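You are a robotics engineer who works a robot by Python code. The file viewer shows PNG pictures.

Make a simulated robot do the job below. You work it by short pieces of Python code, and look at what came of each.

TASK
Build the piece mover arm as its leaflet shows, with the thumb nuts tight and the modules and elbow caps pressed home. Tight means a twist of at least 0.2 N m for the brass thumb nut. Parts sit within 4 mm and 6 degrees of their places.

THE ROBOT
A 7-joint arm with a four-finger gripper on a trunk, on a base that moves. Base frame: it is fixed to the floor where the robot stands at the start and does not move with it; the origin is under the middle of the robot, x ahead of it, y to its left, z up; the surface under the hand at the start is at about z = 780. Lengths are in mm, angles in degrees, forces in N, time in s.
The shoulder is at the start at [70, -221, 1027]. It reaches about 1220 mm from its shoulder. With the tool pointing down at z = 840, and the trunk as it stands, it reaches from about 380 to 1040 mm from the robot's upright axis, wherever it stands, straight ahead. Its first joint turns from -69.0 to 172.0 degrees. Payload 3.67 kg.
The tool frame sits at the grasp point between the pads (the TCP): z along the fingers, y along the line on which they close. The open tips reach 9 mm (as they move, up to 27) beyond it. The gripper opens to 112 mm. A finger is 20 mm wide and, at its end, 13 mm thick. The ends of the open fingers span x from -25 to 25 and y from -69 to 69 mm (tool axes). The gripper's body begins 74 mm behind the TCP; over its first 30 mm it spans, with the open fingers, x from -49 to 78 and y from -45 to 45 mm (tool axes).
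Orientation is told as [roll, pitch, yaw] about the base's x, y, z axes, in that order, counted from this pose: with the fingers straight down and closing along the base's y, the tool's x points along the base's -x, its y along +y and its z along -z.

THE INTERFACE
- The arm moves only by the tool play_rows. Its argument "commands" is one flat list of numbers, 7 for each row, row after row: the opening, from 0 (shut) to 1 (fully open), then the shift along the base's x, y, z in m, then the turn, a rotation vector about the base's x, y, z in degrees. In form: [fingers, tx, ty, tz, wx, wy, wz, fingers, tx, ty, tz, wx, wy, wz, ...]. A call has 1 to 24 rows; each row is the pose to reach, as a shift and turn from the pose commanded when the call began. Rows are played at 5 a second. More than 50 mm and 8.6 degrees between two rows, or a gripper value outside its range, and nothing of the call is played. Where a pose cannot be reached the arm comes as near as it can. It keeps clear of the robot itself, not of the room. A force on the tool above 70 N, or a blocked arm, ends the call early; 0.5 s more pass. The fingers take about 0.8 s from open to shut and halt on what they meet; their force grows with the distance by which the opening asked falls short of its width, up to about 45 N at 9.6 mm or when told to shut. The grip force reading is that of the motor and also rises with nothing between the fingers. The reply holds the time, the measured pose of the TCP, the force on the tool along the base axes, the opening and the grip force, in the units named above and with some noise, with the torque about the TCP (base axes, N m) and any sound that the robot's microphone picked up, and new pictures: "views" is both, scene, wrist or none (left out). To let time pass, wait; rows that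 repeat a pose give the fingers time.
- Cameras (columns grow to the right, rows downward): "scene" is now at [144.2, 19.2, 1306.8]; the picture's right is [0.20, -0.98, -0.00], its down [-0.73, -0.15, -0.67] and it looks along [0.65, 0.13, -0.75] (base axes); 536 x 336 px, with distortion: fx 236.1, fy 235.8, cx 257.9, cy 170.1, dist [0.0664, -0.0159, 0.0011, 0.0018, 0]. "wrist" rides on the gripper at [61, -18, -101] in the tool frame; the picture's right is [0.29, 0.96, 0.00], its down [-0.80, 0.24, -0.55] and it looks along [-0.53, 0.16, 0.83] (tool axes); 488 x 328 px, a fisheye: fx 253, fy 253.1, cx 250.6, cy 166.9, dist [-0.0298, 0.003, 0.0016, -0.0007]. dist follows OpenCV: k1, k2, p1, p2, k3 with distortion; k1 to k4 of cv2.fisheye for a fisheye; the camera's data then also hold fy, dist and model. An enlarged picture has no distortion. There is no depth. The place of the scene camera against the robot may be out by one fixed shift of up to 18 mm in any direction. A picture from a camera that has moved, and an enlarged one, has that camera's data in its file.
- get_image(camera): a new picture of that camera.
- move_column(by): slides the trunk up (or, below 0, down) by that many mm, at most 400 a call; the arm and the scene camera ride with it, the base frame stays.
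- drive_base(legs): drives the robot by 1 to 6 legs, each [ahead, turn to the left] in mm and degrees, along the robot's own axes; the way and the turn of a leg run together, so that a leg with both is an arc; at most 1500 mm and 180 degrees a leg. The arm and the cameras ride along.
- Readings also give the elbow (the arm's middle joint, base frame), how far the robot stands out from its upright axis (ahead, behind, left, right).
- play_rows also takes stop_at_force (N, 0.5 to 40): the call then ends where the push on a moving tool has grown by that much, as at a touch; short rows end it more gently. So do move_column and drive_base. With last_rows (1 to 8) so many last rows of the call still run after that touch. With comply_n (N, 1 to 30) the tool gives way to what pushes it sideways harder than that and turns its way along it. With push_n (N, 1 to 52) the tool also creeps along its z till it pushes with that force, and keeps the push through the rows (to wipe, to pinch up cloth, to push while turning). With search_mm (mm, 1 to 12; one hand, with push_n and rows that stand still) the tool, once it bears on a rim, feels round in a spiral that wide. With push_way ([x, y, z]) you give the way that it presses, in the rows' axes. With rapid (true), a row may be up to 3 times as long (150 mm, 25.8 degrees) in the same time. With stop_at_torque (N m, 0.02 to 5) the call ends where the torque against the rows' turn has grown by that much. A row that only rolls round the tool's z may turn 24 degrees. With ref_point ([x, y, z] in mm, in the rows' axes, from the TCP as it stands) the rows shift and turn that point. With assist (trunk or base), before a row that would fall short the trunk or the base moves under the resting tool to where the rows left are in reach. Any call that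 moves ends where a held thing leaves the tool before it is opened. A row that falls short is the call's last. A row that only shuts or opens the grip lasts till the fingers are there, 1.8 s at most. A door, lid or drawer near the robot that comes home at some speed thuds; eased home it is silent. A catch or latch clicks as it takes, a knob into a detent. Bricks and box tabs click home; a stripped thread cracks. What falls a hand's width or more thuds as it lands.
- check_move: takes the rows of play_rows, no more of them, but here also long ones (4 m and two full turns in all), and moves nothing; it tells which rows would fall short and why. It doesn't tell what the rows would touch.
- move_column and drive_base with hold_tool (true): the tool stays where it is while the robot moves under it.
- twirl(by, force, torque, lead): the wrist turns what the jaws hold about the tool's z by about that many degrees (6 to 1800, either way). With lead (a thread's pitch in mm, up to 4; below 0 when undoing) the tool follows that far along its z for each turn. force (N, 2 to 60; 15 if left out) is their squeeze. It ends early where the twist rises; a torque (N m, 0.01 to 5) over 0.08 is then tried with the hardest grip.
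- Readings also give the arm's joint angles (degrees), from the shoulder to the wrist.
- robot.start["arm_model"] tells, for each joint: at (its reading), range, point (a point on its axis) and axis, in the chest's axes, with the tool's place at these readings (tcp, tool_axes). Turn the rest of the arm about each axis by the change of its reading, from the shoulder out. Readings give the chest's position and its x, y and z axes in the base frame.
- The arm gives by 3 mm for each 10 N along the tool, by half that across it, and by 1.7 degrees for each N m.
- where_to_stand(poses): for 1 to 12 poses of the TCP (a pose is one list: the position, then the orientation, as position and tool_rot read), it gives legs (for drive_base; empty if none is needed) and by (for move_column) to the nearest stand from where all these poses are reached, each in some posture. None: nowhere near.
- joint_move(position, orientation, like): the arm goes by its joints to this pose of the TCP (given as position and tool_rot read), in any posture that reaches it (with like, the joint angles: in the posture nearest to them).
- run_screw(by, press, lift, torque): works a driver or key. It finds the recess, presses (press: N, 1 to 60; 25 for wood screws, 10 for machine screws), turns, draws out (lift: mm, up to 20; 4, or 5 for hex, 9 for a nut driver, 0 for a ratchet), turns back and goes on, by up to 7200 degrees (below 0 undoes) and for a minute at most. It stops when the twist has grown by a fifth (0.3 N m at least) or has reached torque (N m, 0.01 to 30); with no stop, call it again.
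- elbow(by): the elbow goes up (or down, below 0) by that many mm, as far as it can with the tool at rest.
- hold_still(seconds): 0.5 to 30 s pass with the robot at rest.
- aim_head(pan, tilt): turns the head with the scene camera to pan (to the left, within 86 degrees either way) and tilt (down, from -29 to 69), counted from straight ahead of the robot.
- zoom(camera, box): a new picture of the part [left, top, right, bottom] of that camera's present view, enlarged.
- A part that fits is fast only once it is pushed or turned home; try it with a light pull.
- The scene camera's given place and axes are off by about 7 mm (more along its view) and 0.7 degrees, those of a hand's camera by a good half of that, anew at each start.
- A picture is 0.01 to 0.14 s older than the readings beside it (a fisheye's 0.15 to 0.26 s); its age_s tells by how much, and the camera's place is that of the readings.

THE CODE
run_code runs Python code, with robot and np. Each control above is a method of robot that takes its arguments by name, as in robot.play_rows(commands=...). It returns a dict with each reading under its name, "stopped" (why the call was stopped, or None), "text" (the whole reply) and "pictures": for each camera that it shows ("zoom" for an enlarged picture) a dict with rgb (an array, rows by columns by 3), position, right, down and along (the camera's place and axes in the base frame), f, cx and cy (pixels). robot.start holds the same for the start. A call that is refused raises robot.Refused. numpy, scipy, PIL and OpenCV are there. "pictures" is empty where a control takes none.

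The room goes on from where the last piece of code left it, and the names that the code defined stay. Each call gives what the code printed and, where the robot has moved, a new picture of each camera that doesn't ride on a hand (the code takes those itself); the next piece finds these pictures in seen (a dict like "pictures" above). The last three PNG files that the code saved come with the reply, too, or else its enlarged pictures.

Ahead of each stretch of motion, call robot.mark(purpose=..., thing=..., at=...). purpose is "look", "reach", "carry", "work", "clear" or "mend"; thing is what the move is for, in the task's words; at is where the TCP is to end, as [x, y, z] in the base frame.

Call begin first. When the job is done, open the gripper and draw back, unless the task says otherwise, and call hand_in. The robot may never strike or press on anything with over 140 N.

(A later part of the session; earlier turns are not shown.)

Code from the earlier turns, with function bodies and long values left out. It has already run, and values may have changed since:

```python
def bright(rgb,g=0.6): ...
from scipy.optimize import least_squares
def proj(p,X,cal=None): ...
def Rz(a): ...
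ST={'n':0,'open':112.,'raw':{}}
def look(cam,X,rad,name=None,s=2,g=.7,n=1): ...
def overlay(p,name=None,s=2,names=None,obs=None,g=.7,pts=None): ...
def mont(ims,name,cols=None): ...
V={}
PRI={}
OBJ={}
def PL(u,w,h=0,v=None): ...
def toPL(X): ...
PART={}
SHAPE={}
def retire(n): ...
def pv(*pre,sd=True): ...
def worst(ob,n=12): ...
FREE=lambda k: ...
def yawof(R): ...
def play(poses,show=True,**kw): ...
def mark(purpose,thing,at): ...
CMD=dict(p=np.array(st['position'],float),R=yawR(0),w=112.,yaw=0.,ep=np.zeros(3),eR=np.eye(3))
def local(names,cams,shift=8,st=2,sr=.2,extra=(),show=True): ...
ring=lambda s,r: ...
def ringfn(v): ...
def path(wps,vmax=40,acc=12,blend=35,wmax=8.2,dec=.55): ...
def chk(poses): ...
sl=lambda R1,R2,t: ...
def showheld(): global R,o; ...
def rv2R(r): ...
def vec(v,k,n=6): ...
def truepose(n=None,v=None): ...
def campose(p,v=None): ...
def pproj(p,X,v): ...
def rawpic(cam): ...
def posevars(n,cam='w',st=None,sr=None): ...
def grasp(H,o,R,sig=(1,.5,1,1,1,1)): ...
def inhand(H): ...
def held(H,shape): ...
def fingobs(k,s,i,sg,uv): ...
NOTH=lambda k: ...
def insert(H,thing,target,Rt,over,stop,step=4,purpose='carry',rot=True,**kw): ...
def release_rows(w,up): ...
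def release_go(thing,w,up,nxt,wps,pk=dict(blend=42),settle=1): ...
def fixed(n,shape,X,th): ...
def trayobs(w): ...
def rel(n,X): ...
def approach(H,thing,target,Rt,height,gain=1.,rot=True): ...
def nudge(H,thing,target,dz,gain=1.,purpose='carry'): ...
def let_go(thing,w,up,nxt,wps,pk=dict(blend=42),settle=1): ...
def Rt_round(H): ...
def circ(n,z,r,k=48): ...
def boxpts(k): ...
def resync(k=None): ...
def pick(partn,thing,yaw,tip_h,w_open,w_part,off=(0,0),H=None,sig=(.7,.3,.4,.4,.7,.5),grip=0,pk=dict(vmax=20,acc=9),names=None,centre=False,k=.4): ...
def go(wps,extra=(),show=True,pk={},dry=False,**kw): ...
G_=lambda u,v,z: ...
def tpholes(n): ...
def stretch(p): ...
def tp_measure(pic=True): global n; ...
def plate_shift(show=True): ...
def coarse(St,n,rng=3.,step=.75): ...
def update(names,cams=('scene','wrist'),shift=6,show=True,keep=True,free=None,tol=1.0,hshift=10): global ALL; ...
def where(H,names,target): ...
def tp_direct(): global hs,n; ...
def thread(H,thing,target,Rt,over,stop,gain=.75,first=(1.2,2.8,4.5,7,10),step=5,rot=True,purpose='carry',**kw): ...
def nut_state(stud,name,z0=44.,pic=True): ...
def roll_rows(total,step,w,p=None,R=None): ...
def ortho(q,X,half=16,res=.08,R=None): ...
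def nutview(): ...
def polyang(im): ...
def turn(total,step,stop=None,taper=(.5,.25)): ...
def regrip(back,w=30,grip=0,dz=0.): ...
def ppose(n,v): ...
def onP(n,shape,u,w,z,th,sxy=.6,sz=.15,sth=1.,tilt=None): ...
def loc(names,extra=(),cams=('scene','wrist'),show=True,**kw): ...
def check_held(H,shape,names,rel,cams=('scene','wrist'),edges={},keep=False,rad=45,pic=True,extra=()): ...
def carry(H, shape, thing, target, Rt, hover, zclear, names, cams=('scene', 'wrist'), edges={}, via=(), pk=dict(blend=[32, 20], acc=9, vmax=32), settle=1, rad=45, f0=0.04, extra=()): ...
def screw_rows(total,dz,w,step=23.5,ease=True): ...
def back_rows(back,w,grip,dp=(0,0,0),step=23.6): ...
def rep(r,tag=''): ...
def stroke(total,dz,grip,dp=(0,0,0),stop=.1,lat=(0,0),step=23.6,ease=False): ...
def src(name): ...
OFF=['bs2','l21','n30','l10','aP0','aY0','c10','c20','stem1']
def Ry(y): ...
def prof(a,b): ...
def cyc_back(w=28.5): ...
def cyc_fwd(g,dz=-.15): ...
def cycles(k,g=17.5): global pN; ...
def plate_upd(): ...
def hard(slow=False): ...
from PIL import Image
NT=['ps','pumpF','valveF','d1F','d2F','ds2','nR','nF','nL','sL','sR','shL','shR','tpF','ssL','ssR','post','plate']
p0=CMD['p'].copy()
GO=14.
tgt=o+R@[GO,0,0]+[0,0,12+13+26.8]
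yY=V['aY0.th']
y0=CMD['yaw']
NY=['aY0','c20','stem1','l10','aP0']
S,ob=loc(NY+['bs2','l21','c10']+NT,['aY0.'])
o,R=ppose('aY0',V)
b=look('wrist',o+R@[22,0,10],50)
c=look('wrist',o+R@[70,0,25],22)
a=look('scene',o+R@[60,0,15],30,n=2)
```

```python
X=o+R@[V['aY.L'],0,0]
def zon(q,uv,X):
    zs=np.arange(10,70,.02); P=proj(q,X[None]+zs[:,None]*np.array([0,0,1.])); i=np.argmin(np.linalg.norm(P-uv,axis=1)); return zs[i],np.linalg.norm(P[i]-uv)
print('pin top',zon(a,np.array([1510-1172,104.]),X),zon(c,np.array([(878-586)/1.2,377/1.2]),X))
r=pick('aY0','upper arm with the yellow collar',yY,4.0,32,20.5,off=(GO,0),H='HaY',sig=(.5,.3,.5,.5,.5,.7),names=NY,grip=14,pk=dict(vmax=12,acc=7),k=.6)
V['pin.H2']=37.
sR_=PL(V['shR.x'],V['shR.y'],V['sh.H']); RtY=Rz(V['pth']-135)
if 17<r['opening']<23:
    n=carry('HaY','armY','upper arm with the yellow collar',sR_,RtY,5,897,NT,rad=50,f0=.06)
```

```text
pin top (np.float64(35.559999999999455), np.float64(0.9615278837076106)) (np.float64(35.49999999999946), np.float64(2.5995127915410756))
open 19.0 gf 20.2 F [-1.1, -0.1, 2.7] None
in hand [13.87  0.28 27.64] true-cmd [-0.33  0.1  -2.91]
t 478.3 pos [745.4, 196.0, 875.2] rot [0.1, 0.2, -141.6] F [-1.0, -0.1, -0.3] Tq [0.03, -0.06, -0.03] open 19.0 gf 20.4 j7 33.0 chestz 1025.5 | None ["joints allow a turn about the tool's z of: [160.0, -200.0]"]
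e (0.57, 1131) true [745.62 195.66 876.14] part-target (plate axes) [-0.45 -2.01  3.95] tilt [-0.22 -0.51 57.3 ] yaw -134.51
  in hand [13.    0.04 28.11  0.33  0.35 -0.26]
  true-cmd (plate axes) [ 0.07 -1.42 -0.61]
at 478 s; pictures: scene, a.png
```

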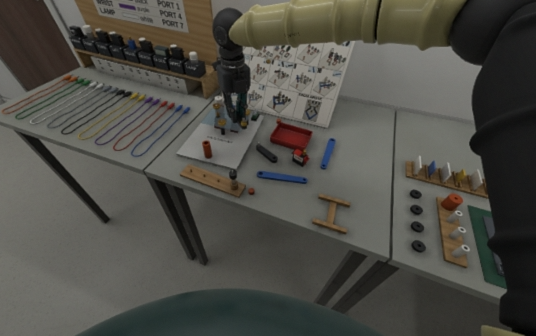

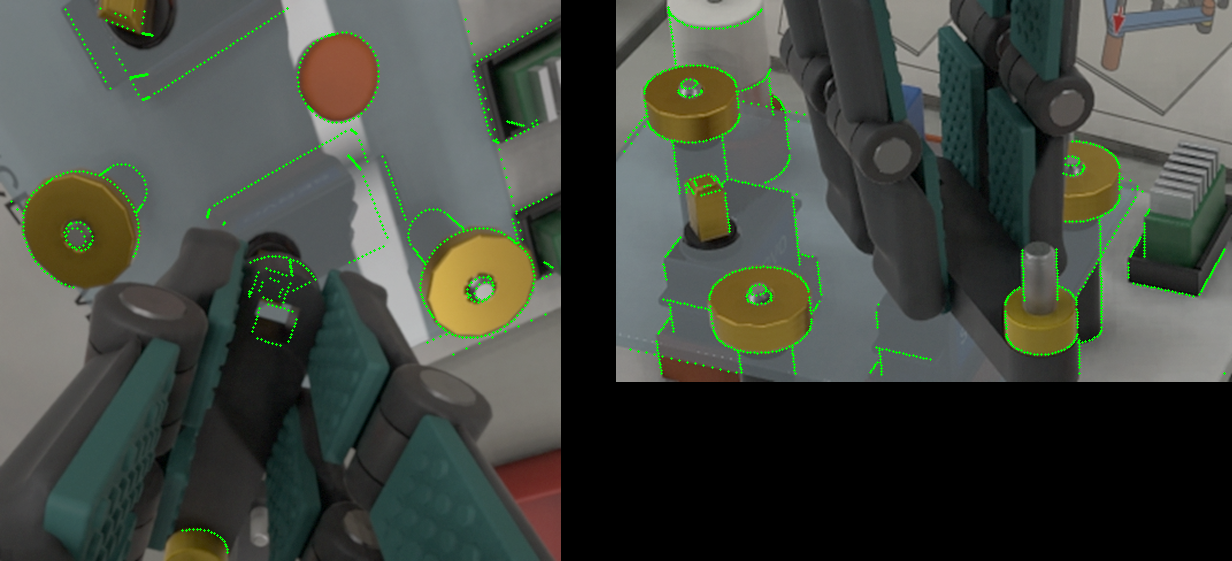

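```python
V['pin.H2']=34.3
n=check_held('HaY','armY',NT,sR_,rad=50,pic=False)
o,R=ppose(n,V); a=look('wrist',o+[0,0,6],18,n=4); c=look('wrist',o+R@[70,0,20],22,n=2); b=look('scene',o+R@[40,0,10],35,n=3)
mont([overlay(a,None,1.3,g=.45),overlay(c,None,1,g=.5),overlay(b,None,1.3,g=.55)],'a.png')
```

```text
e (0.56, 1139) true [745.63 195.68 876.11] part-target (plate axes) [-0.46 -2.    3.98] tilt [-0.35 -0.55 57.3 ] yaw -134.51
  in hand [12.99  0.04 28.04  0.26  0.48 -0.26]
at 478 s; pictures: z.png
```

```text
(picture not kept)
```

```python
mont([overlay(a,None,1.3,g=.45),overlay(c,None,1,g=.5),overlay(b,None,1.3,g=.55)],'b.png')
```

```text
at 478 s; pictures: none, as the robot has not moved
```

```python
mont([overlay(a,None,1.3,g=.45),overlay(b,None,1.3,g=.55)],'a.png')
```

```text
at 478 s; pictures: a.png
```

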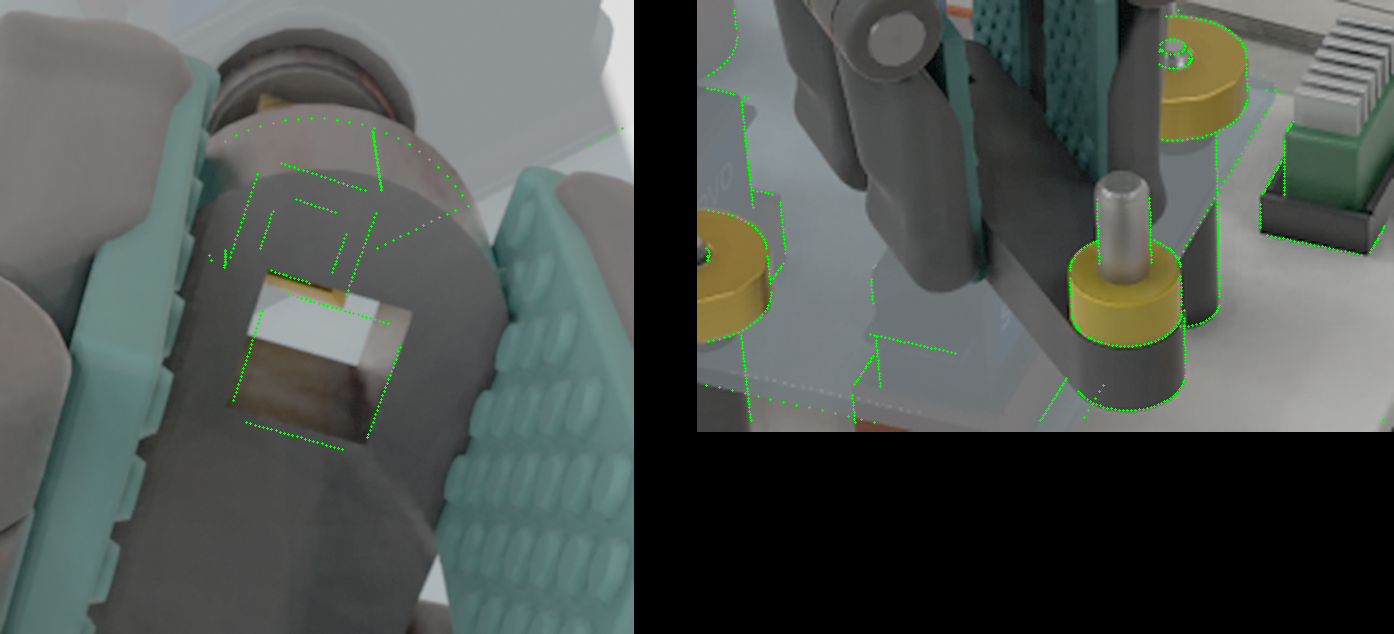

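```python
o_,R_=truepose()
def backtool(q,uv,zt):
    # point on the plane z=zt (tool frame) that projects to uv
    o_,R_=truepose(); f=lambda xy:proj(q,(o_+R_@np.r_[xy,zt])[None])[0]-uv
    return least_squares(f,[0.,0.]).x
for zt_ in(27.6-11.96,28.04-11.96):
    C=np.array([backtool(a,(np.array(uv)+.5)/1.3-.5,zt_) for uv in[(265,272),(412,312),(366,446),(226,406)]]); print(C,C.mean(0),np.linalg.norm(C-np.roll(C,1,0),axis=1))
print({k:(V[k],PRI[k]) for k in V if k.startswith('HaY_')})
```

```text
[[17.91 -4.52]
 [18.13  4.02]
 [ 9.65  4.2 ]
 [ 9.63 -4.28]] [13.83 -0.14] [8.28 8.53 8.48 8.47]
[[17.75 -4.47]
 [17.98  4.1 ]
 [ 9.47  4.28]
 [ 9.44 -4.23]] [13.66 -0.08] [8.31 8.57 8.51 8.51]
{'HaY_0': (np.float64(12.986966978221089), (np.float64(13.865719459535942), 0.5)), 'HaY_1': (np.float64(0.040412379981599356), (np.float64(1.7145055188062944e-15), 0.3)), 'HaY_2': (np.float64(28.040848605838114), (np.float64(27.635834711186142), 0.5)), 'HaY_3': (np.float64(0.2607094854295673), (0.0, 0.5)), 'HaY_4': (np.float64(0.48408727395305945), (0.0, 0.5)), 'HaY_5': (np.float64(-0.26325245636340777), (0.0, 0.7))}
at 478 s; pictures: none, as the robot has not moved
```

```python
V['arm.s']=8.45
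def sethand(H,**kw):
    for i,v in kw.items(): k='%s_%s'%(H,i[1]); V[k]=v; PRI[k]=(v,.08)
sethand('HaY',i0=13.8,i1=-.12,i2=27.7)
n=check_held('HaY','armY',NT,sR_,rad=50,pic=False)
tR=PL(V['shR.x'],V['shR.y'],41.4)
r=thread('HaY','upper arm with the yellow collar',tR,RtY,1.5,6,gain=.8,first=(1.2,2.6,4.2,6,8.5,12),step=4)
n=check_held('HaY','armY',NT,tR,rad=50)
```

```text
e (0.58, 1127) true [745.62 195.64 876.09] part-target (plate axes) [-0.31 -1.64  4.38] tilt [-0.47 -0.63 57.29] yaw -134.38
  in hand [13.37 -0.11 27.63  0.21  0.6  -0.39]
t 480.7 pos [746.4, 198.0, 857.4] rot [0.1, -0.9, -142.6] F [-0.5, -1.8, 0.9] Tq [-0.01, -0.06, 0.0] open 19.0 gf 20.3 j7 33.8 chestz 1025.4 | stopped in row 8: the force on the tool changed by as much as was asked; the commanded pose now lies on the row's line, as far along as the tool got ["joints allow a turn about the tool's z of: [160.0, -210.0]", "stopped in row 8: the force on the tool changed by as much as was asked; the commanded pose now lies on the row's line, as far along as the tool got"]
e (0.57, 1110) true [745.97 198.16 857.51] part-target (plate axes) [-0.23  0.63  1.08] tilt [ 0.53  0.24 57.3 ] yaw -135.47
  in hand [13.65 -0.12 27.67  0.28  0.22 -0.29]
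at 481 s; pictures: scene, z.png, a.png
```

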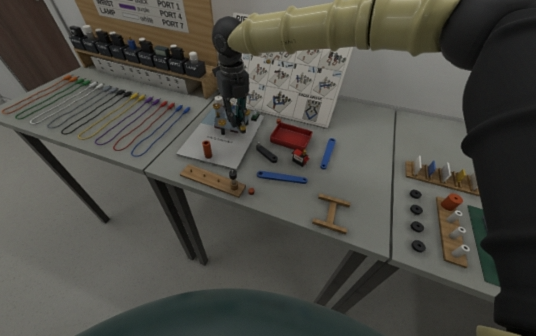

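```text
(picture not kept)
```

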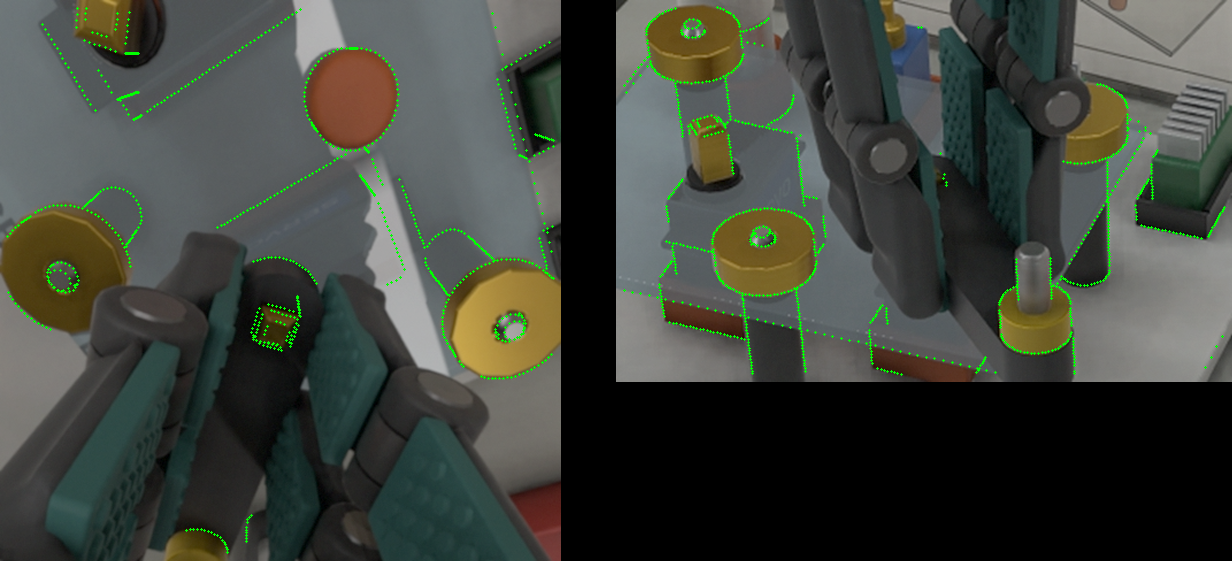

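```python
mark('work','upper arm with the yellow collar',CMD['p']-[0,0,1])
p0=CMD['p'].copy(); r=play([(p0-[0,0,z],CMD['R'],CMD['w']) for z in(1.8,3.4,4.5)],stop_at_force=14); print([l for l in r['text'].split('\n') if 'heard' in l])
n=check_held('HaY','armY',NT,tR,rad=40,pic=False)
o,R=ppose(n,V); a=look('wrist',o+[0,0,10],18,n=3); b=look('scene',o+R@[40,0,5],35,n=3)
mont([overlay(a,None,1.2,g=.45),overlay(b,None,1.3,g=.55)],'a.png')
```

```text
t 481.4 pos [746.4, 198.1, 857.3] rot [0.1, -0.6, -142.6] F [-0.5, -1.0, 5.7] Tq [0.05, -0.1, 0.0] open 19.0 gf 20.1 j7 33.9 chestz 1025.6 | None ["joints allow a turn about the tool's z of: [160.0, -210.0]"]
[]
e (0.58, 1107) true [746.   198.19 857.37] part-target (plate axes) [-0.16  0.71  0.97] tilt [ 0.52  0.09 57.3 ] yaw -135.54
  in hand [13.66 -0.12 27.67  0.37  0.2  -0.24]
at 481 s; pictures: scene, z.png, a.png
```

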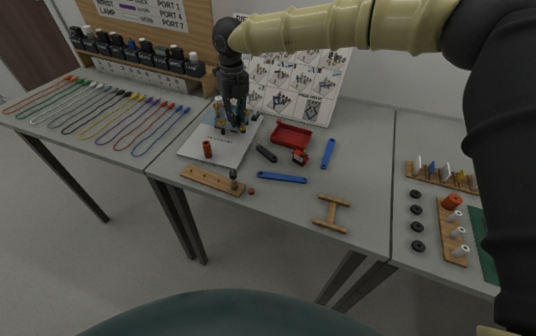

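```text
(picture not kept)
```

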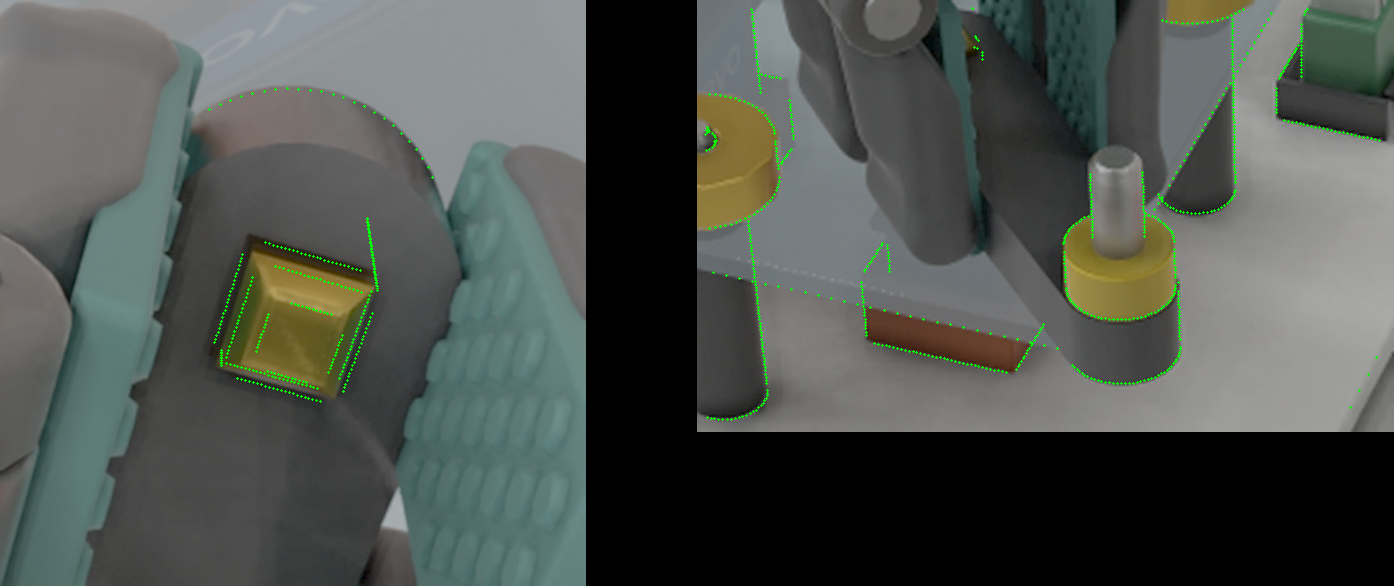

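```python
p0=CMD['p']+[0,0,3.5]; o,R=ppose('aP0',V); tgt=o+R@[GO,0,0]+[0,0,12+13+26.8]; yP=V['aP0.th']-180; y0=CMD['yaw']; print(y0,yP)
r=let_go('upper arm with the yellow collar',29,3.5,'plain upper arm',[(np.r_[p0[:2],905],y0+1,31),(np.r_[tgt[:2]+[3,5],899],yP-2,33),(tgt,yP,33)],pk=dict(blend=[20,26]))
onP('aYF','armY',V['shR.x'],V['shR.y'],42.3,-135,.3,.4,1.5)
PRI.update({'aP0.x':(V['aP0.x'],.5),'aP0.y':(V['aP0.y'],.5),'aP0.th':(V['aP0.th'],.4)})
NP=['aP0','bs2','l10','c20','stem1','l21','c10']
NT=[k for k in NT if k!='shR']
S,ob=loc(NP+NT,[]); S,ob=loc(NP+NT+['aYF'],['aP0.','aYF.','px','py','pth']); pv('aP0','aYF','px','py','pth'); worst(ob,4)
o,R=ppose('aP0',V)
b=look('wrist',o+R@[30,0,10],50); a=look('scene',PL(10,-40,45),60,n=2)
mont([overlay(b,None,1.3),overlay(a,None,1.5)],'a.png')
```

```text
-141.89826455191988 -127.00831613585157
t 485.5 pos [655.4, 64.3, 831.4] rot [0.0, 0.1, -126.5] F [0.0, 0.2, -0.7] Tq [-0.03, -0.01, 0.02] open 31.8 gf 0.1 j7 26.0 chestz 1025.7 | None ["joints allow a turn about the tool's z of: [180.0, -200.0]"]
wrist e (0.51, 134) true [655.91  65.75 831.86] true-cmd [ 0.5  -0.56  1.81]
wrist e (0.46, 129) true [655.85  65.74 831.83] true-cmd [ 0.44 -0.57  1.78]
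px=732.15(0.09)  py=238.87(0.06)  pth=-6.90(0.02)  aP0.x=646.94(0.08)  aP0.y=55.10(0.06)  aP0.th=53.00(0.08)  aYF.x=27.58(0.24)  aYF.y=-30.22(0.14)  aYF.th=-135.54(0.10)  aYF.z=41.42(0.21)
[('1.13', 'aYF:e2', 'scene', 151, 27), ('0.94', 'pumpF:h', 'scene', 151, 73), ('0.92', 'c10:b', 'wrist', 151, 5), ('0.87', 'valveF:b', 'scene', 151, 18)]
at 485 s; pictures: scene, a.png
```

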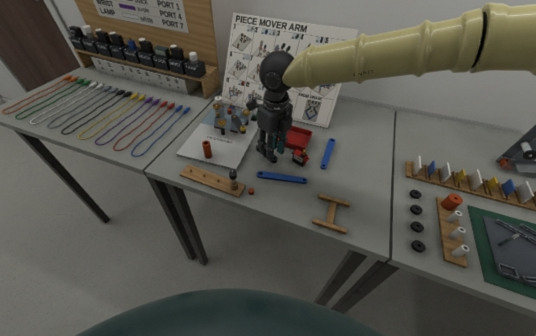

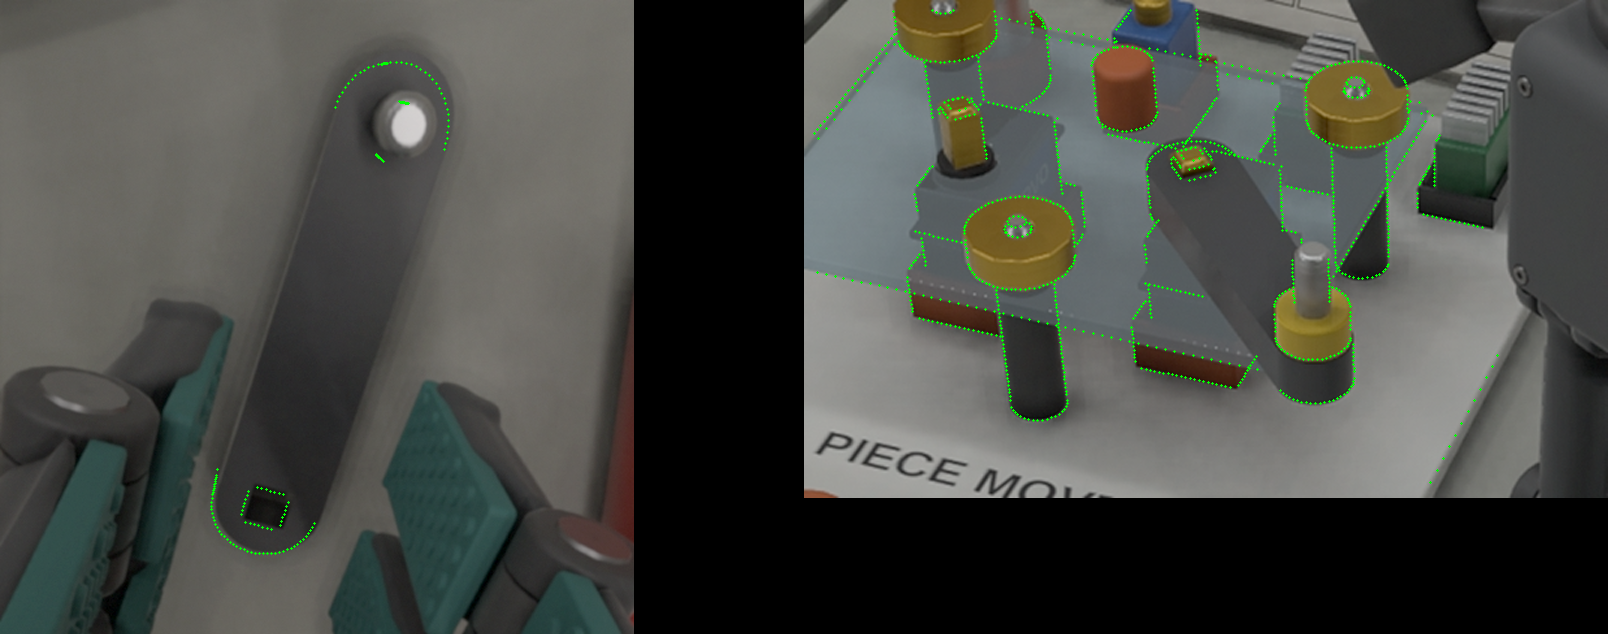

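```python
r=pick('aP0','plain upper arm',yP,4.3,32,20.5,off=(GO,0),H='HaP',sig=(.3,.2,.4,.5,.5,.6),names=['aP0','bs2','l10','c10','l21'],grip=14,pk=dict(vmax=12,acc=7),k=.6)
sL_=PL(V['shL.x'],V['shL.y'],V['sh.H']); RtP=Rz(V['pth']+135)
if 17<r['opening']<23:
    n=carry('HaP','armP','plain upper arm',sL_,RtP,5,906,NT+['aYF'],rad=50,f0=.06)
    o,R=ppose(n,V); a=look('wrist',o+[0,0,8],18,n=3); c=look('wrist',o+R@[35,0,8],55); b=look('scene',o+R@[35,0,5],40,n=3)
    mont([overlay(a,None,1.1,g=.45),overlay(c,None,1.1,g=.55),overlay(b,None,1,g=.55)],'a.png')
```

```text
open 19.3 gf 18.7 F [-0.2, -0.7, 0.4] None
in hand [-13.54   1.05  28.96] true-cmd [-1.14  0.18 -1.84]
t 491.5 pos [754.3, 275.8, 877.2] rot [0.1, 0.4, -52.0] F [1.3, -0.4, -1.4] Tq [0.01, 0.0, 0.03] open 19.3 gf 19.2 j7 -56.0 chestz 1023.0 | None ["joints allow a turn about the tool's z of: [250.0, -110.0]"]
e (0.56, 477) true [755.34 276.13 878.95] part-target (plate axes) [-0.84  0.03  4.52] tilt [ 0.8   0.05 57.29] yaw 134.85
  in hand [-13.53  -0.    30.21   0.45   0.15   0.  ]
  true-cmd (plate axes) [-0.61 -0.04  0.82]
at 492 s; pictures: scene, a.png
```

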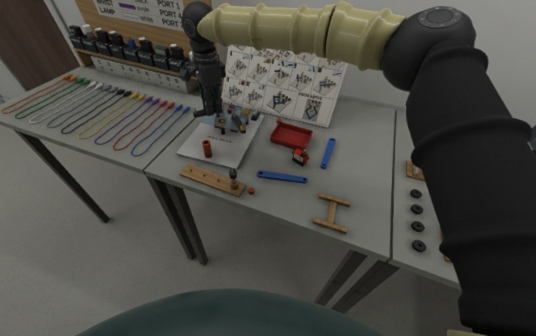

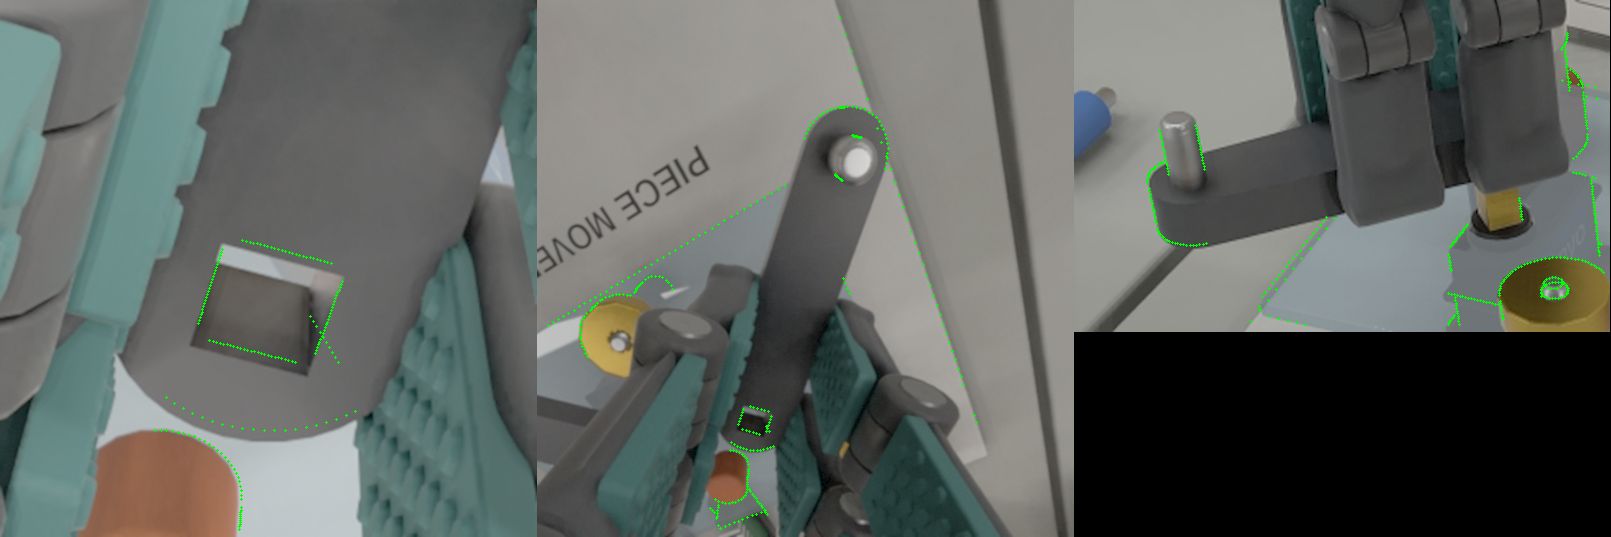

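```python
for zb in(28.5,29.3,30.2):
    C=np.array([backtool(a,(np.array(uv)+.5)/1.1-.5,zb-11.96) for uv in[(221,244),(344,275),(307,375),(191,344)]]); print(zb,C.mean(0),np.linalg.norm(C-np.roll(C,1,0),axis=1))
    print('  pin top',backtool(c,(np.array([858-537,162.])+.5)/1.1-.5,zb-27.6))
Xp=o+R@[V['aP.L'],0,0]; print('pin top z',zon(b,np.array([1179-1074,119.]),Xp))
print(ST['ew'],[(o_['name'] if 'name' in o_ else list(o_.keys())) for o_ in ST['ob']][:1]); worst(ST['ob'],8)
```

```text
28.5 [-13.22  -0.2 ] [8.26 8.48 8.48 8.31]
  pin top [56.43 -0.  ]
29.3 [-13.72  -0.09] [8.32 8.54 8.54 8.36]
  pin top [56.42  0.13]
30.2 [-14.28   0.05] [8.39 8.61 8.61 8.43]
  pin top [56.41  0.29]
pin top z (np.float64(26.83999999999964), np.float64(4.20262755337177))
(0.56, 477) ['ps']
[('1.07', 'd1F:b', 'wrist', 153, 24), ('0.93', 'valveF:b', 'scene', 153, 17), ('0.86', 'tpF:k', 'wrist', 153, 20), ('0.86', 'HaP@153:p', 'wrist', 153, 62), ('0.85', 'pumpF:h', 'scene', 153, 4), ('0.78', 'nF:b', 'wrist', 153, 41), ('0.71', 'nR:h', 'scene', 153, 7), ('0.67', 'HaP@153:e1', 'scene', 153, 21)]
at 492 s; pictures: none, as the robot has not moved
```

```python
V['pin.H']=26.3
sethand('HaP',i0=-13.5,i1=-.13,i2=29.)
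n=check_held('HaP','armP',NT+['aYF'],sL_,rad=50,pic=False)
tL=PL(V['shL.x'],V['shL.y'],42.2)
r=thread('HaP','plain upper arm',tL,RtP,3.5,8,gain=.75,first=(1.5,3.2,5,7,9.5,13),step=4)
n=check_held('HaP','armP',NT+['aYF'],tL,rad=50,pic=False)
o,R=ppose(n,V); a=look('wrist',o+[0,0,8],18,n=3); b=look('scene',o+R@[35,0,5],40,n=3)
mont([overlay(a,None,1.1,g=.45),overlay(b,None,1.4,g=.55)],'a.png')
```

```text
e (0.49, 473) true [755.4  276.22 878.97] part-target (plate axes) [-0.82 -0.04  5.76] tilt [ 0.45 -0.17 57.3 ] yaw 134.81
  in hand [-13.61  -0.13  29.01   0.03   0.08   0.03]
t 494.1 pos [756.2, 275.7, 859.6] rot [0.2, -0.3, -51.5] F [-1.4, 2.0, 1.1] Tq [0.04, -0.02, -0.02] open 19.3 gf 18.5 j7 -56.1 chestz 1022.9 | stopped in row 9: the force on the tool changed by as much as was asked; the commanded pose now lies on the row's line, as far along as the tool got ["joints allow a turn about the tool's z of: [250.0, -110.0]", "stopped in row 9: the force on the tool changed by as much as was asked; the commanded pose now lies on the row's line, as far along as the tool got"]
e (0.52, 556) true [755.84 276.01 858.53] part-target (plate axes) [ 0.02 -0.31  0.16] tilt [-0.15  0.29 57.3 ] yaw 135.28
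  in hand [-13.62  -0.13  29.06   0.09   0.01   0.01]
at 494 s; pictures: scene, z.png, a.png
```

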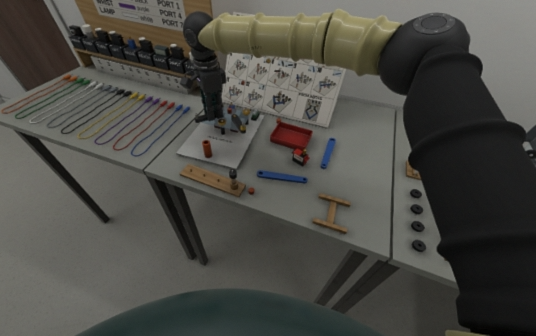

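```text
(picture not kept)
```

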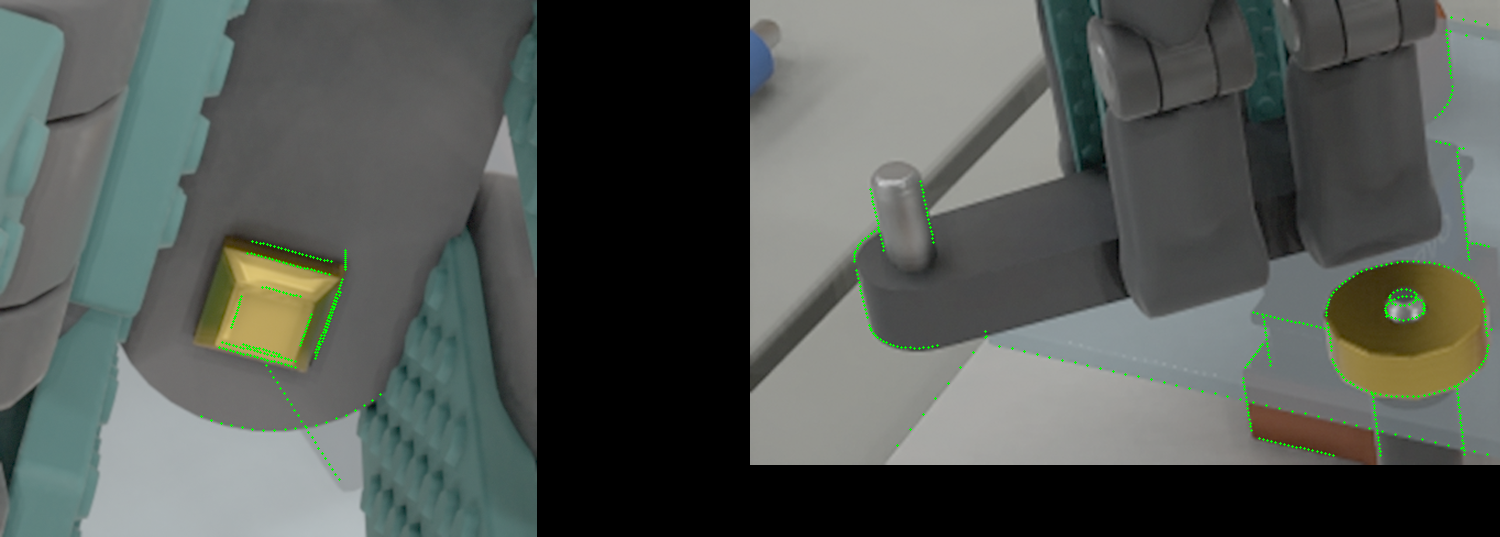

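```python
p0=CMD['p']+[0,0,.5]; o,R=ppose('l21',V); tgt=o+[0,0,8+14+26.8]; yK=V['l21.th']; y0=CMD['yaw']; print(y0,yK)
r=let_go('plain upper arm',29,.5,'left blue link',[(np.r_[p0[:2],906],y0+1,31),(np.r_[tgt[:2]+[1,10],899],yK-3,33),(tgt,yK,33)],pk=dict(blend=[22,36]))
onP('aPF','armP',V['shL.x'],V['shL.y'],42.3,135,.3,.3,1.5); onP('aYF','armY',V['shR.x'],V['shR.y'],42.3,-135.5,.3,.3,1.5,tilt=(0,0))
PRI.update({'l21.x':(V['l21.x'],.6),'l21.y':(V['l21.y'],.6),'l21.th':(V['l21.th'],.4)})
NK=['l21','bs2','l10','c20','stem1','c10']
NT=[k for k in NT if k!='shL']
for k in('shL','shR'): retire(k)
S,ob=loc(NK+NT,[]); S,ob=loc(NK+NT+['aYF','aPF'],['l21.','aYF.','aPF.','px','py','pth']); pv('l21','aYF','aPF','px','py','pth'); worst(ob,4)
o,R=ppose('l21',V)
b=look('wrist',o+R@[-15,0,5],85); a=look('scene',PL(-20,0,45),90,n=2)
mont([overlay(b,None,1.3),overlay(a,None,1.7)],'a.png')
```

```text
-51.904703371275275 -11.747178166563483
t 499.3 pos [710.2, -105.8, 826.8] rot [0.5, 0.0, -12.0] F [0.3, -0.6, -0.7] Tq [-0.01, 0.02, 0.0] open 32.7 gf 0.1 j7 -102.0 chestz 1023.4 | None ["joints allow a turn about the tool's z of: [310.0, -70.0]"]
wrist e (0.43, 198) true [ 710.16 -106.1   826.11] true-cmd [-0.58  0.38 -0.94]
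wrist e (0.41, 201) true [ 710.09 -106.04  825.96] true-cmd [-0.65  0.45 -1.09]
px=732.35(0.08)  py=238.82(0.06)  pth=-6.92(0.02)  l21.x=710.59(0.11)  l21.y=-106.42(0.08)  l21.th=-11.78(0.05)  aYF.x=27.92(0.23)  aYF.y=-29.67(0.13)  aYF.th=-135.56(0.09)  aYF.z=42.18(0.18)  aPF.x=28.63(0.20)  aPF.y=30.03(0.14)  aPF.th=136.51(0.16)  aPF.z=42.31(0.18)  aYF.rx=1.60(0.20)  aYF.ry=-0.12(0.21)
[('0.96', 'pumpF:h', 'scene', 156, 73), ('0.91', 'aPF:s', 'scene', 156, 6), ('0.88', 'valveF:b', 'scene', 156, 17), ('0.80', 'bs2:b', 'scene', 156, 89)]
at 499 s; pictures: scene, a.png
```

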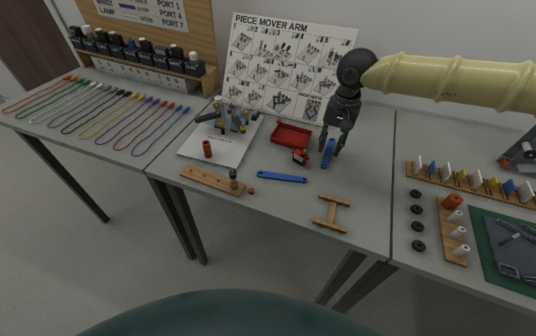

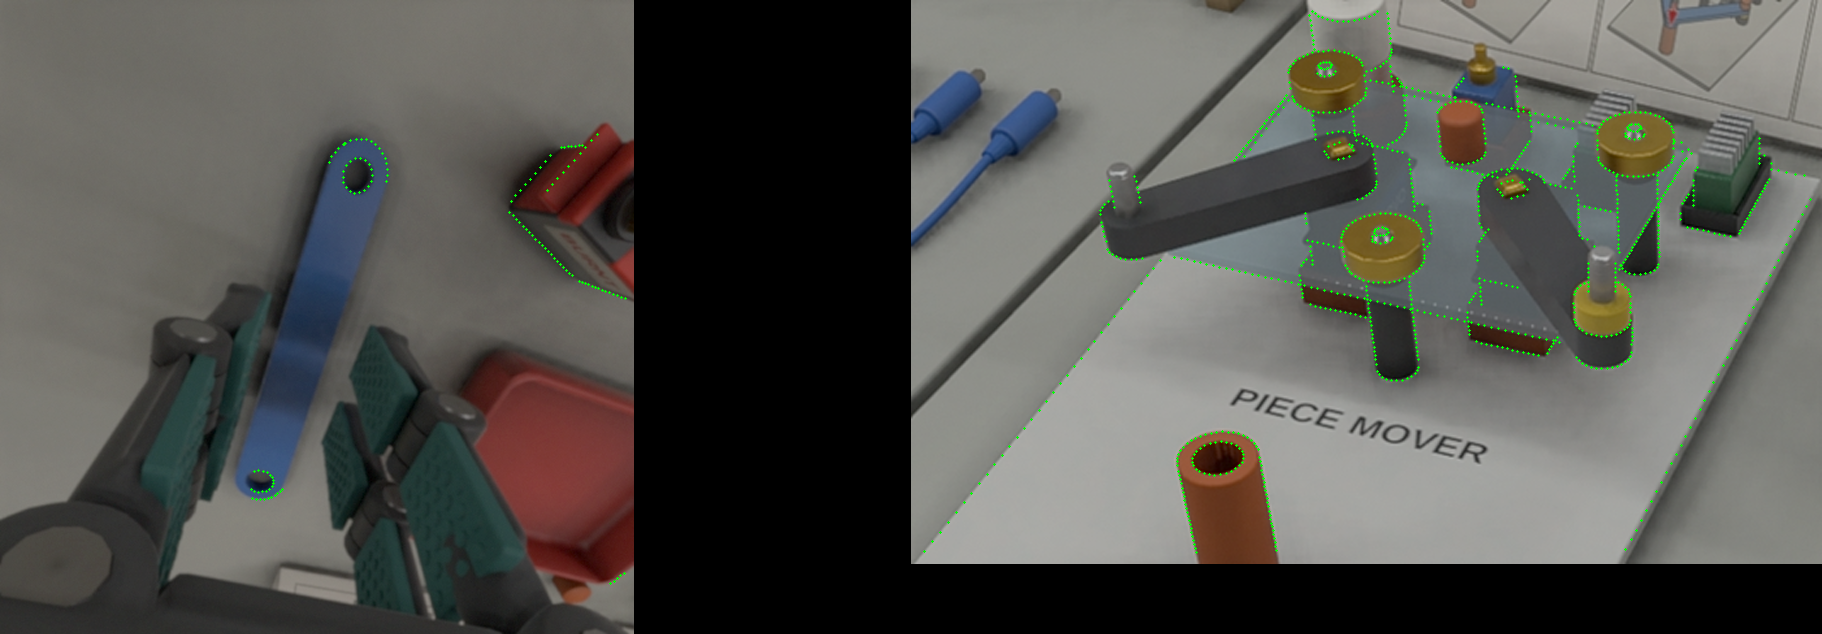

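```python
onP('aPF','armP',V['shL.x'],V['shL.y'],42.3,135.5,.25,.3,1.5,tilt=(0,0))
S,ob=loc(NK+NT+['aYF','aPF'],['aPF.'],cams=('scene',),show=False); pv('aPF')
def pinat(n,z):
    o,R=ppose(n,V); return o+R@[69.9,0,z]
def linkgoal(n,zpin,L):
    P=pinat(n,zpin); Q=PL(V['post.u'],V['post.v'],0); d=(Q-P)[:2]; D=np.hypot(*d); th=np.degrees(np.arctan2(d[1],d[0]))
    return P+np.r_[d/D*L/2,0],Rz(th),D
c_,RtK,D=linkgoal('aPF',27.5,V['k2.L']); print(toPL(pinat('aPF',27.5)),toPL(c_),D,PART['l21']['shape'])
r=pick('l21','left blue link',yK,3.2,32,19,H='HkL',sig=(.4,.25,.4,.5,.4,.6),names=['l21','bs2','c10','tray0'],grip=13,pk=dict(vmax=12,acc=7),k=.6)
if 15<r['opening']<23:
    n=carry('HkL','k2','left blue link',c_,RtK,5,906,NT+['aYF','aPF'],rad=80,f0=.1)
    o,R=ppose(n,V); a=look('wrist',o+R@[-62.4,0,3],18,n=2); c=look('wrist',o+R@[62.4,0,-5],25,n=2); b=look('scene',o+R@[0,0,-8],75,n=2)
    mont([overlay(a,None,1,g=.6),overlay(c,None,1,g=.6),overlay(b,None,1.2,g=.6)],'a.png')
```

```text
aPF.x=28.81(0.20)  aPF.y=30.02(0.14)  aPF.th=135.87(0.30)  aPF.z=42.17(0.16)  aPF.rx=-0.35(0.58)  aPF.ry=-0.36(0.60)
[-21.53  78.86  69.05] [-69.79  39.25  69.05] 124.07198745389297 k2
open 21.1 gf 32.5 F [1.0, 0.9, -0.2] None
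in hand [-0.14 -0.31 28.35] true-cmd [-0.14  0.2  -1.32]
t 507.0 pos [666.6, 284.7, 891.6] rot [-0.1, -0.2, -147.3] F [-0.9, -0.5, -1.1] Tq [-0.01, 0.0, 0.03] open 21.1 gf 27.0 j7 47.1 chestz 1024.1 | None ["joints allow a turn about the tool's z of: [140.0, -220.0]"]
e (0.64, 725) true [667.08 284.6  891.41] part-target (plate axes) [-0.91 -1.82  6.21] tilt [ 0.19 -0.23 57.3 ] yaw -140.89
  in hand [-0.5  -0.02 28.95  0.07 -0.2   0.42]
  true-cmd (plate axes) [-0.63 -1.76  1.81]
at 507 s; pictures: scene, a.png
```

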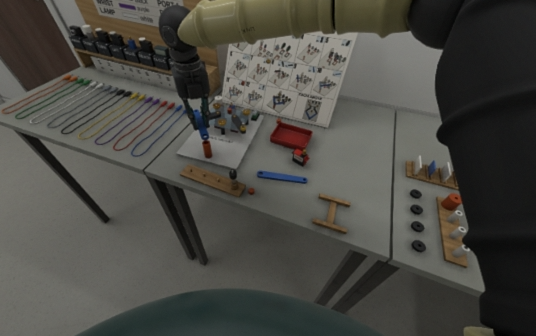

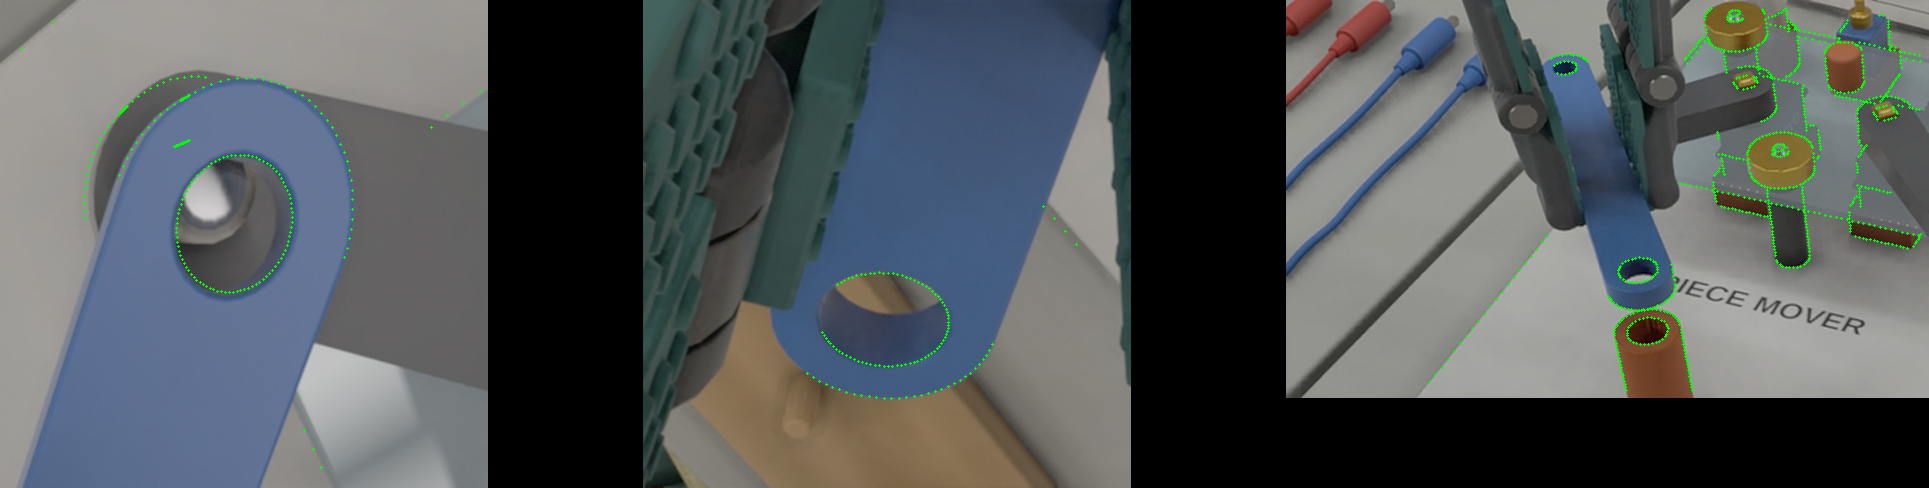

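```python
def backz(q,uv,z):
    return least_squares(lambda xy:proj(q,np.r_[xy,z][None])[0]-uv,truepose()[0][:2]).x
V.update({'pin.T':27.3,'pin.T2':35.5,'pin.t':4.5})
SHAPE['armP']=SHAPE['armP'][:5]+[('t','cyl',('aP.L',0,lambda v:v['pin.T']-.1),('pin.t',.1),'top',False)]
SHAPE['armY']=SHAPE['armY'][:6]+[('t','cyl',('aY.L',0,lambda v:v['pin.T2']-.1),('pin.t',.1),'top',False)]
P=np.r_[backz(a,np.array([208,194.]),V['zp']+69.2),V['zp']+69.2]; print('pin by eye',toPL(P))
onP('aPF','armP',28.7,30.15,42.2,135.3,.25,.3,1.5,tilt=(-.5,-.5)); PRI['aPF.rx']=(-.5,.7); PRI['aPF.ry']=(-.5,.7)
x=[V['aYF.'+k] for k in('x','y','z','th','rx','ry')]; onP('aYF','armY',*x[:4],.25,.3,1,tilt=x[4:])
n=check_held('HkL','k2',NT+['aYF','aPF'],c_,rad=80,pic=False,extra=['aPF.']); pv('aPF'); print('pin fit',toPL(pinat('aPF',27.3)))
o,R=ppose(n,V); print('small',toPL(o+R@[-V['k2.L']/2,0,0]),'big',toPL(o+R@[V['k2.L']/2,0,0]))
a=look('wrist',o+R@[-62.4,0,3],18,n=2); mont([overlay(a,None,1.2,g=.6)],'a.png')
```

```text
pin by eye [-21.38  78.7   69.2 ]
e (0.65, 786) true [667.15 284.82 891.34] part-target (plate axes) [-0.81 -1.69  6.29] tilt [ 0.21 -0.23 57.3 ] yaw -140.89
  in hand [-0.48  0.06 28.82  0.14 -0.15  0.4 ]
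aPF.x=29.14(0.15)  aPF.y=29.97(0.13)  aPF.th=135.50(0.15)  aPF.z=42.11(0.14)  aPF.rx=0.03(0.10)  aPF.ry=-0.40(0.14)
pin fit [-20.91  78.95  69.09]
small [-22.16  76.95  75.32] big [-119.06   -1.82   75.36]
at 507 s; pictures: z.png, a.png
```

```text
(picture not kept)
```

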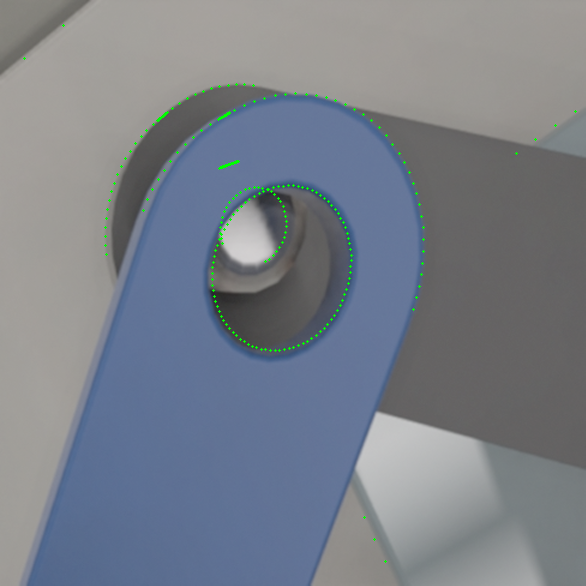

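```python
P=PL(-21.2,78.85,54.1); Q=PL(V['post.u'],V['post.v'],54.1); d=Q-P; RtK=Rz(np.degrees(np.arctan2(d[1],d[0]))); cK=(P+Q)/2
r=thread('HkL','left blue link',cK,RtK,3.,5,gain=.75,first=(1.5,3.2,5,7,9.5,13),step=4)
n=check_held('HkL','k2',NT+['aYF','aPF'],cK,rad=80,pic=False)
o,R=ppose(n,V); print('small',toPL(o+R@[-V['k2.L']/2,0,0]),'big',toPL(o+R@[V['k2.L']/2,0,0]))
a=look('wrist',o+R@[-62.4,0,3],18,n=2); c=look('wrist',o+R@[62.4,0,0],25,n=2); b=look('scene',o+R@[0,0,0],70,n=2)
mont([overlay(a,None,1,g=.6),overlay(c,None,1,g=.6),overlay(b,None,1.1,g=.6)],'a.png')
```

```text
t 509.3 pos [668.5, 286.2, 871.4] rot [-0.1, -0.2, -147.2] F [0.5, 0.0, -0.6] Tq [0.0, 0.0, -0.02] open 21.1 gf 26.5 j7 47.4 chestz 1024.0 | stopped in row 9: the force on the tool changed by as much as was asked; the commanded pose now lies on the row's line, as far along as the tool got ["joints allow a turn about the tool's z of: [140.0, -220.0]", "stopped in row 9: the force on the tool changed by as much as was asked; the commanded pose now lies on the row's line, as far along as the tool got"]
e (0.63, 795) true [668.11 286.55 871.09] part-target (plate axes) [-1.04 -0.78  0.64] tilt [ 0.36 -0.02 57.3 ] yaw -140.99
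  in hand [-1.14  0.26 29.17  0.1  -0.07  0.45]
small [-21.84  78.02  54.44] big [-118.87   -0.59   55.03]
at 509 s; pictures: scene, z.png, a.png
```

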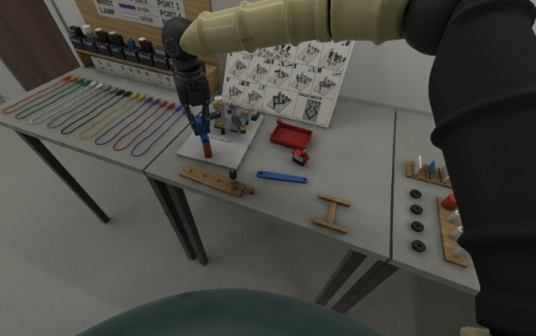

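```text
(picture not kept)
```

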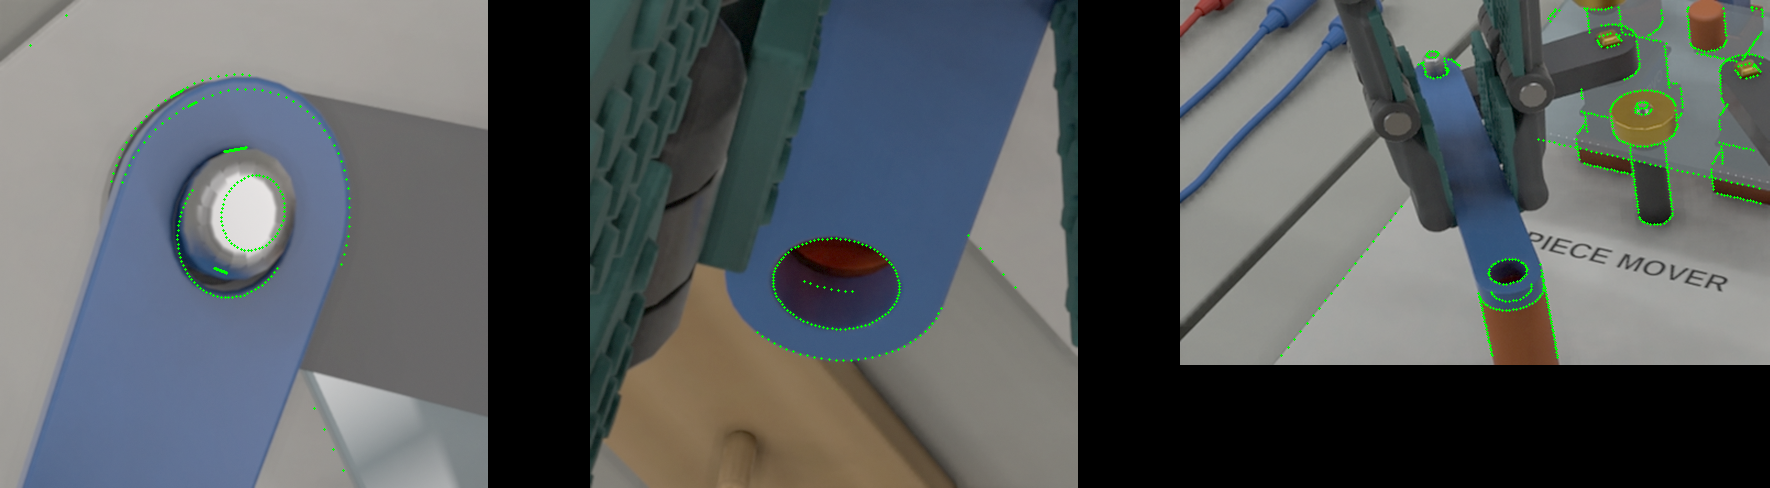

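```python
sethand('HkL',i0=-.4,i1=.06,i2=28.85)
n=check_held('HkL','k2',NT+['aYF','aPF'],cK,rad=80,pic=False)
o,R=ppose(n,V); print('small',toPL(o+R@[-V['k2.L']/2,0,0]),'big',toPL(o+R@[V['k2.L']/2,0,0]))
b=look('scene',Q+[0,0,0],14,n=3); c=look('wrist',Q,14,n=3)
z1=robot.zoom(camera='scene',box=[264,76,284,96])['pictures']['zoom']['rgb']
mont([overlay(b,None,1.2,g=.6),overlay(c,None,1,g=.45)],'a.png'); Image.fromarray(np.asarray(bright(z1,.7)).astype(np.uint8)).resize((z1.shape[1]*2,z1.shape[0]*2),Image.BICUBIC).save('b.png')
```

```text
e (0.64, 807) true [668.04 286.58 870.91] part-target (plate axes) [-0.89 -0.43  0.72] tilt [ 0.43 -0.03 57.3 ] yaw -140.95
  in hand [-0.75  0.11 28.91  0.22 -0.11  0.43]
small [-21.72  78.41  54.48] big [-118.69   -0.27   55.16]
at 509 s; pictures: z.png, a.png, b.png
```

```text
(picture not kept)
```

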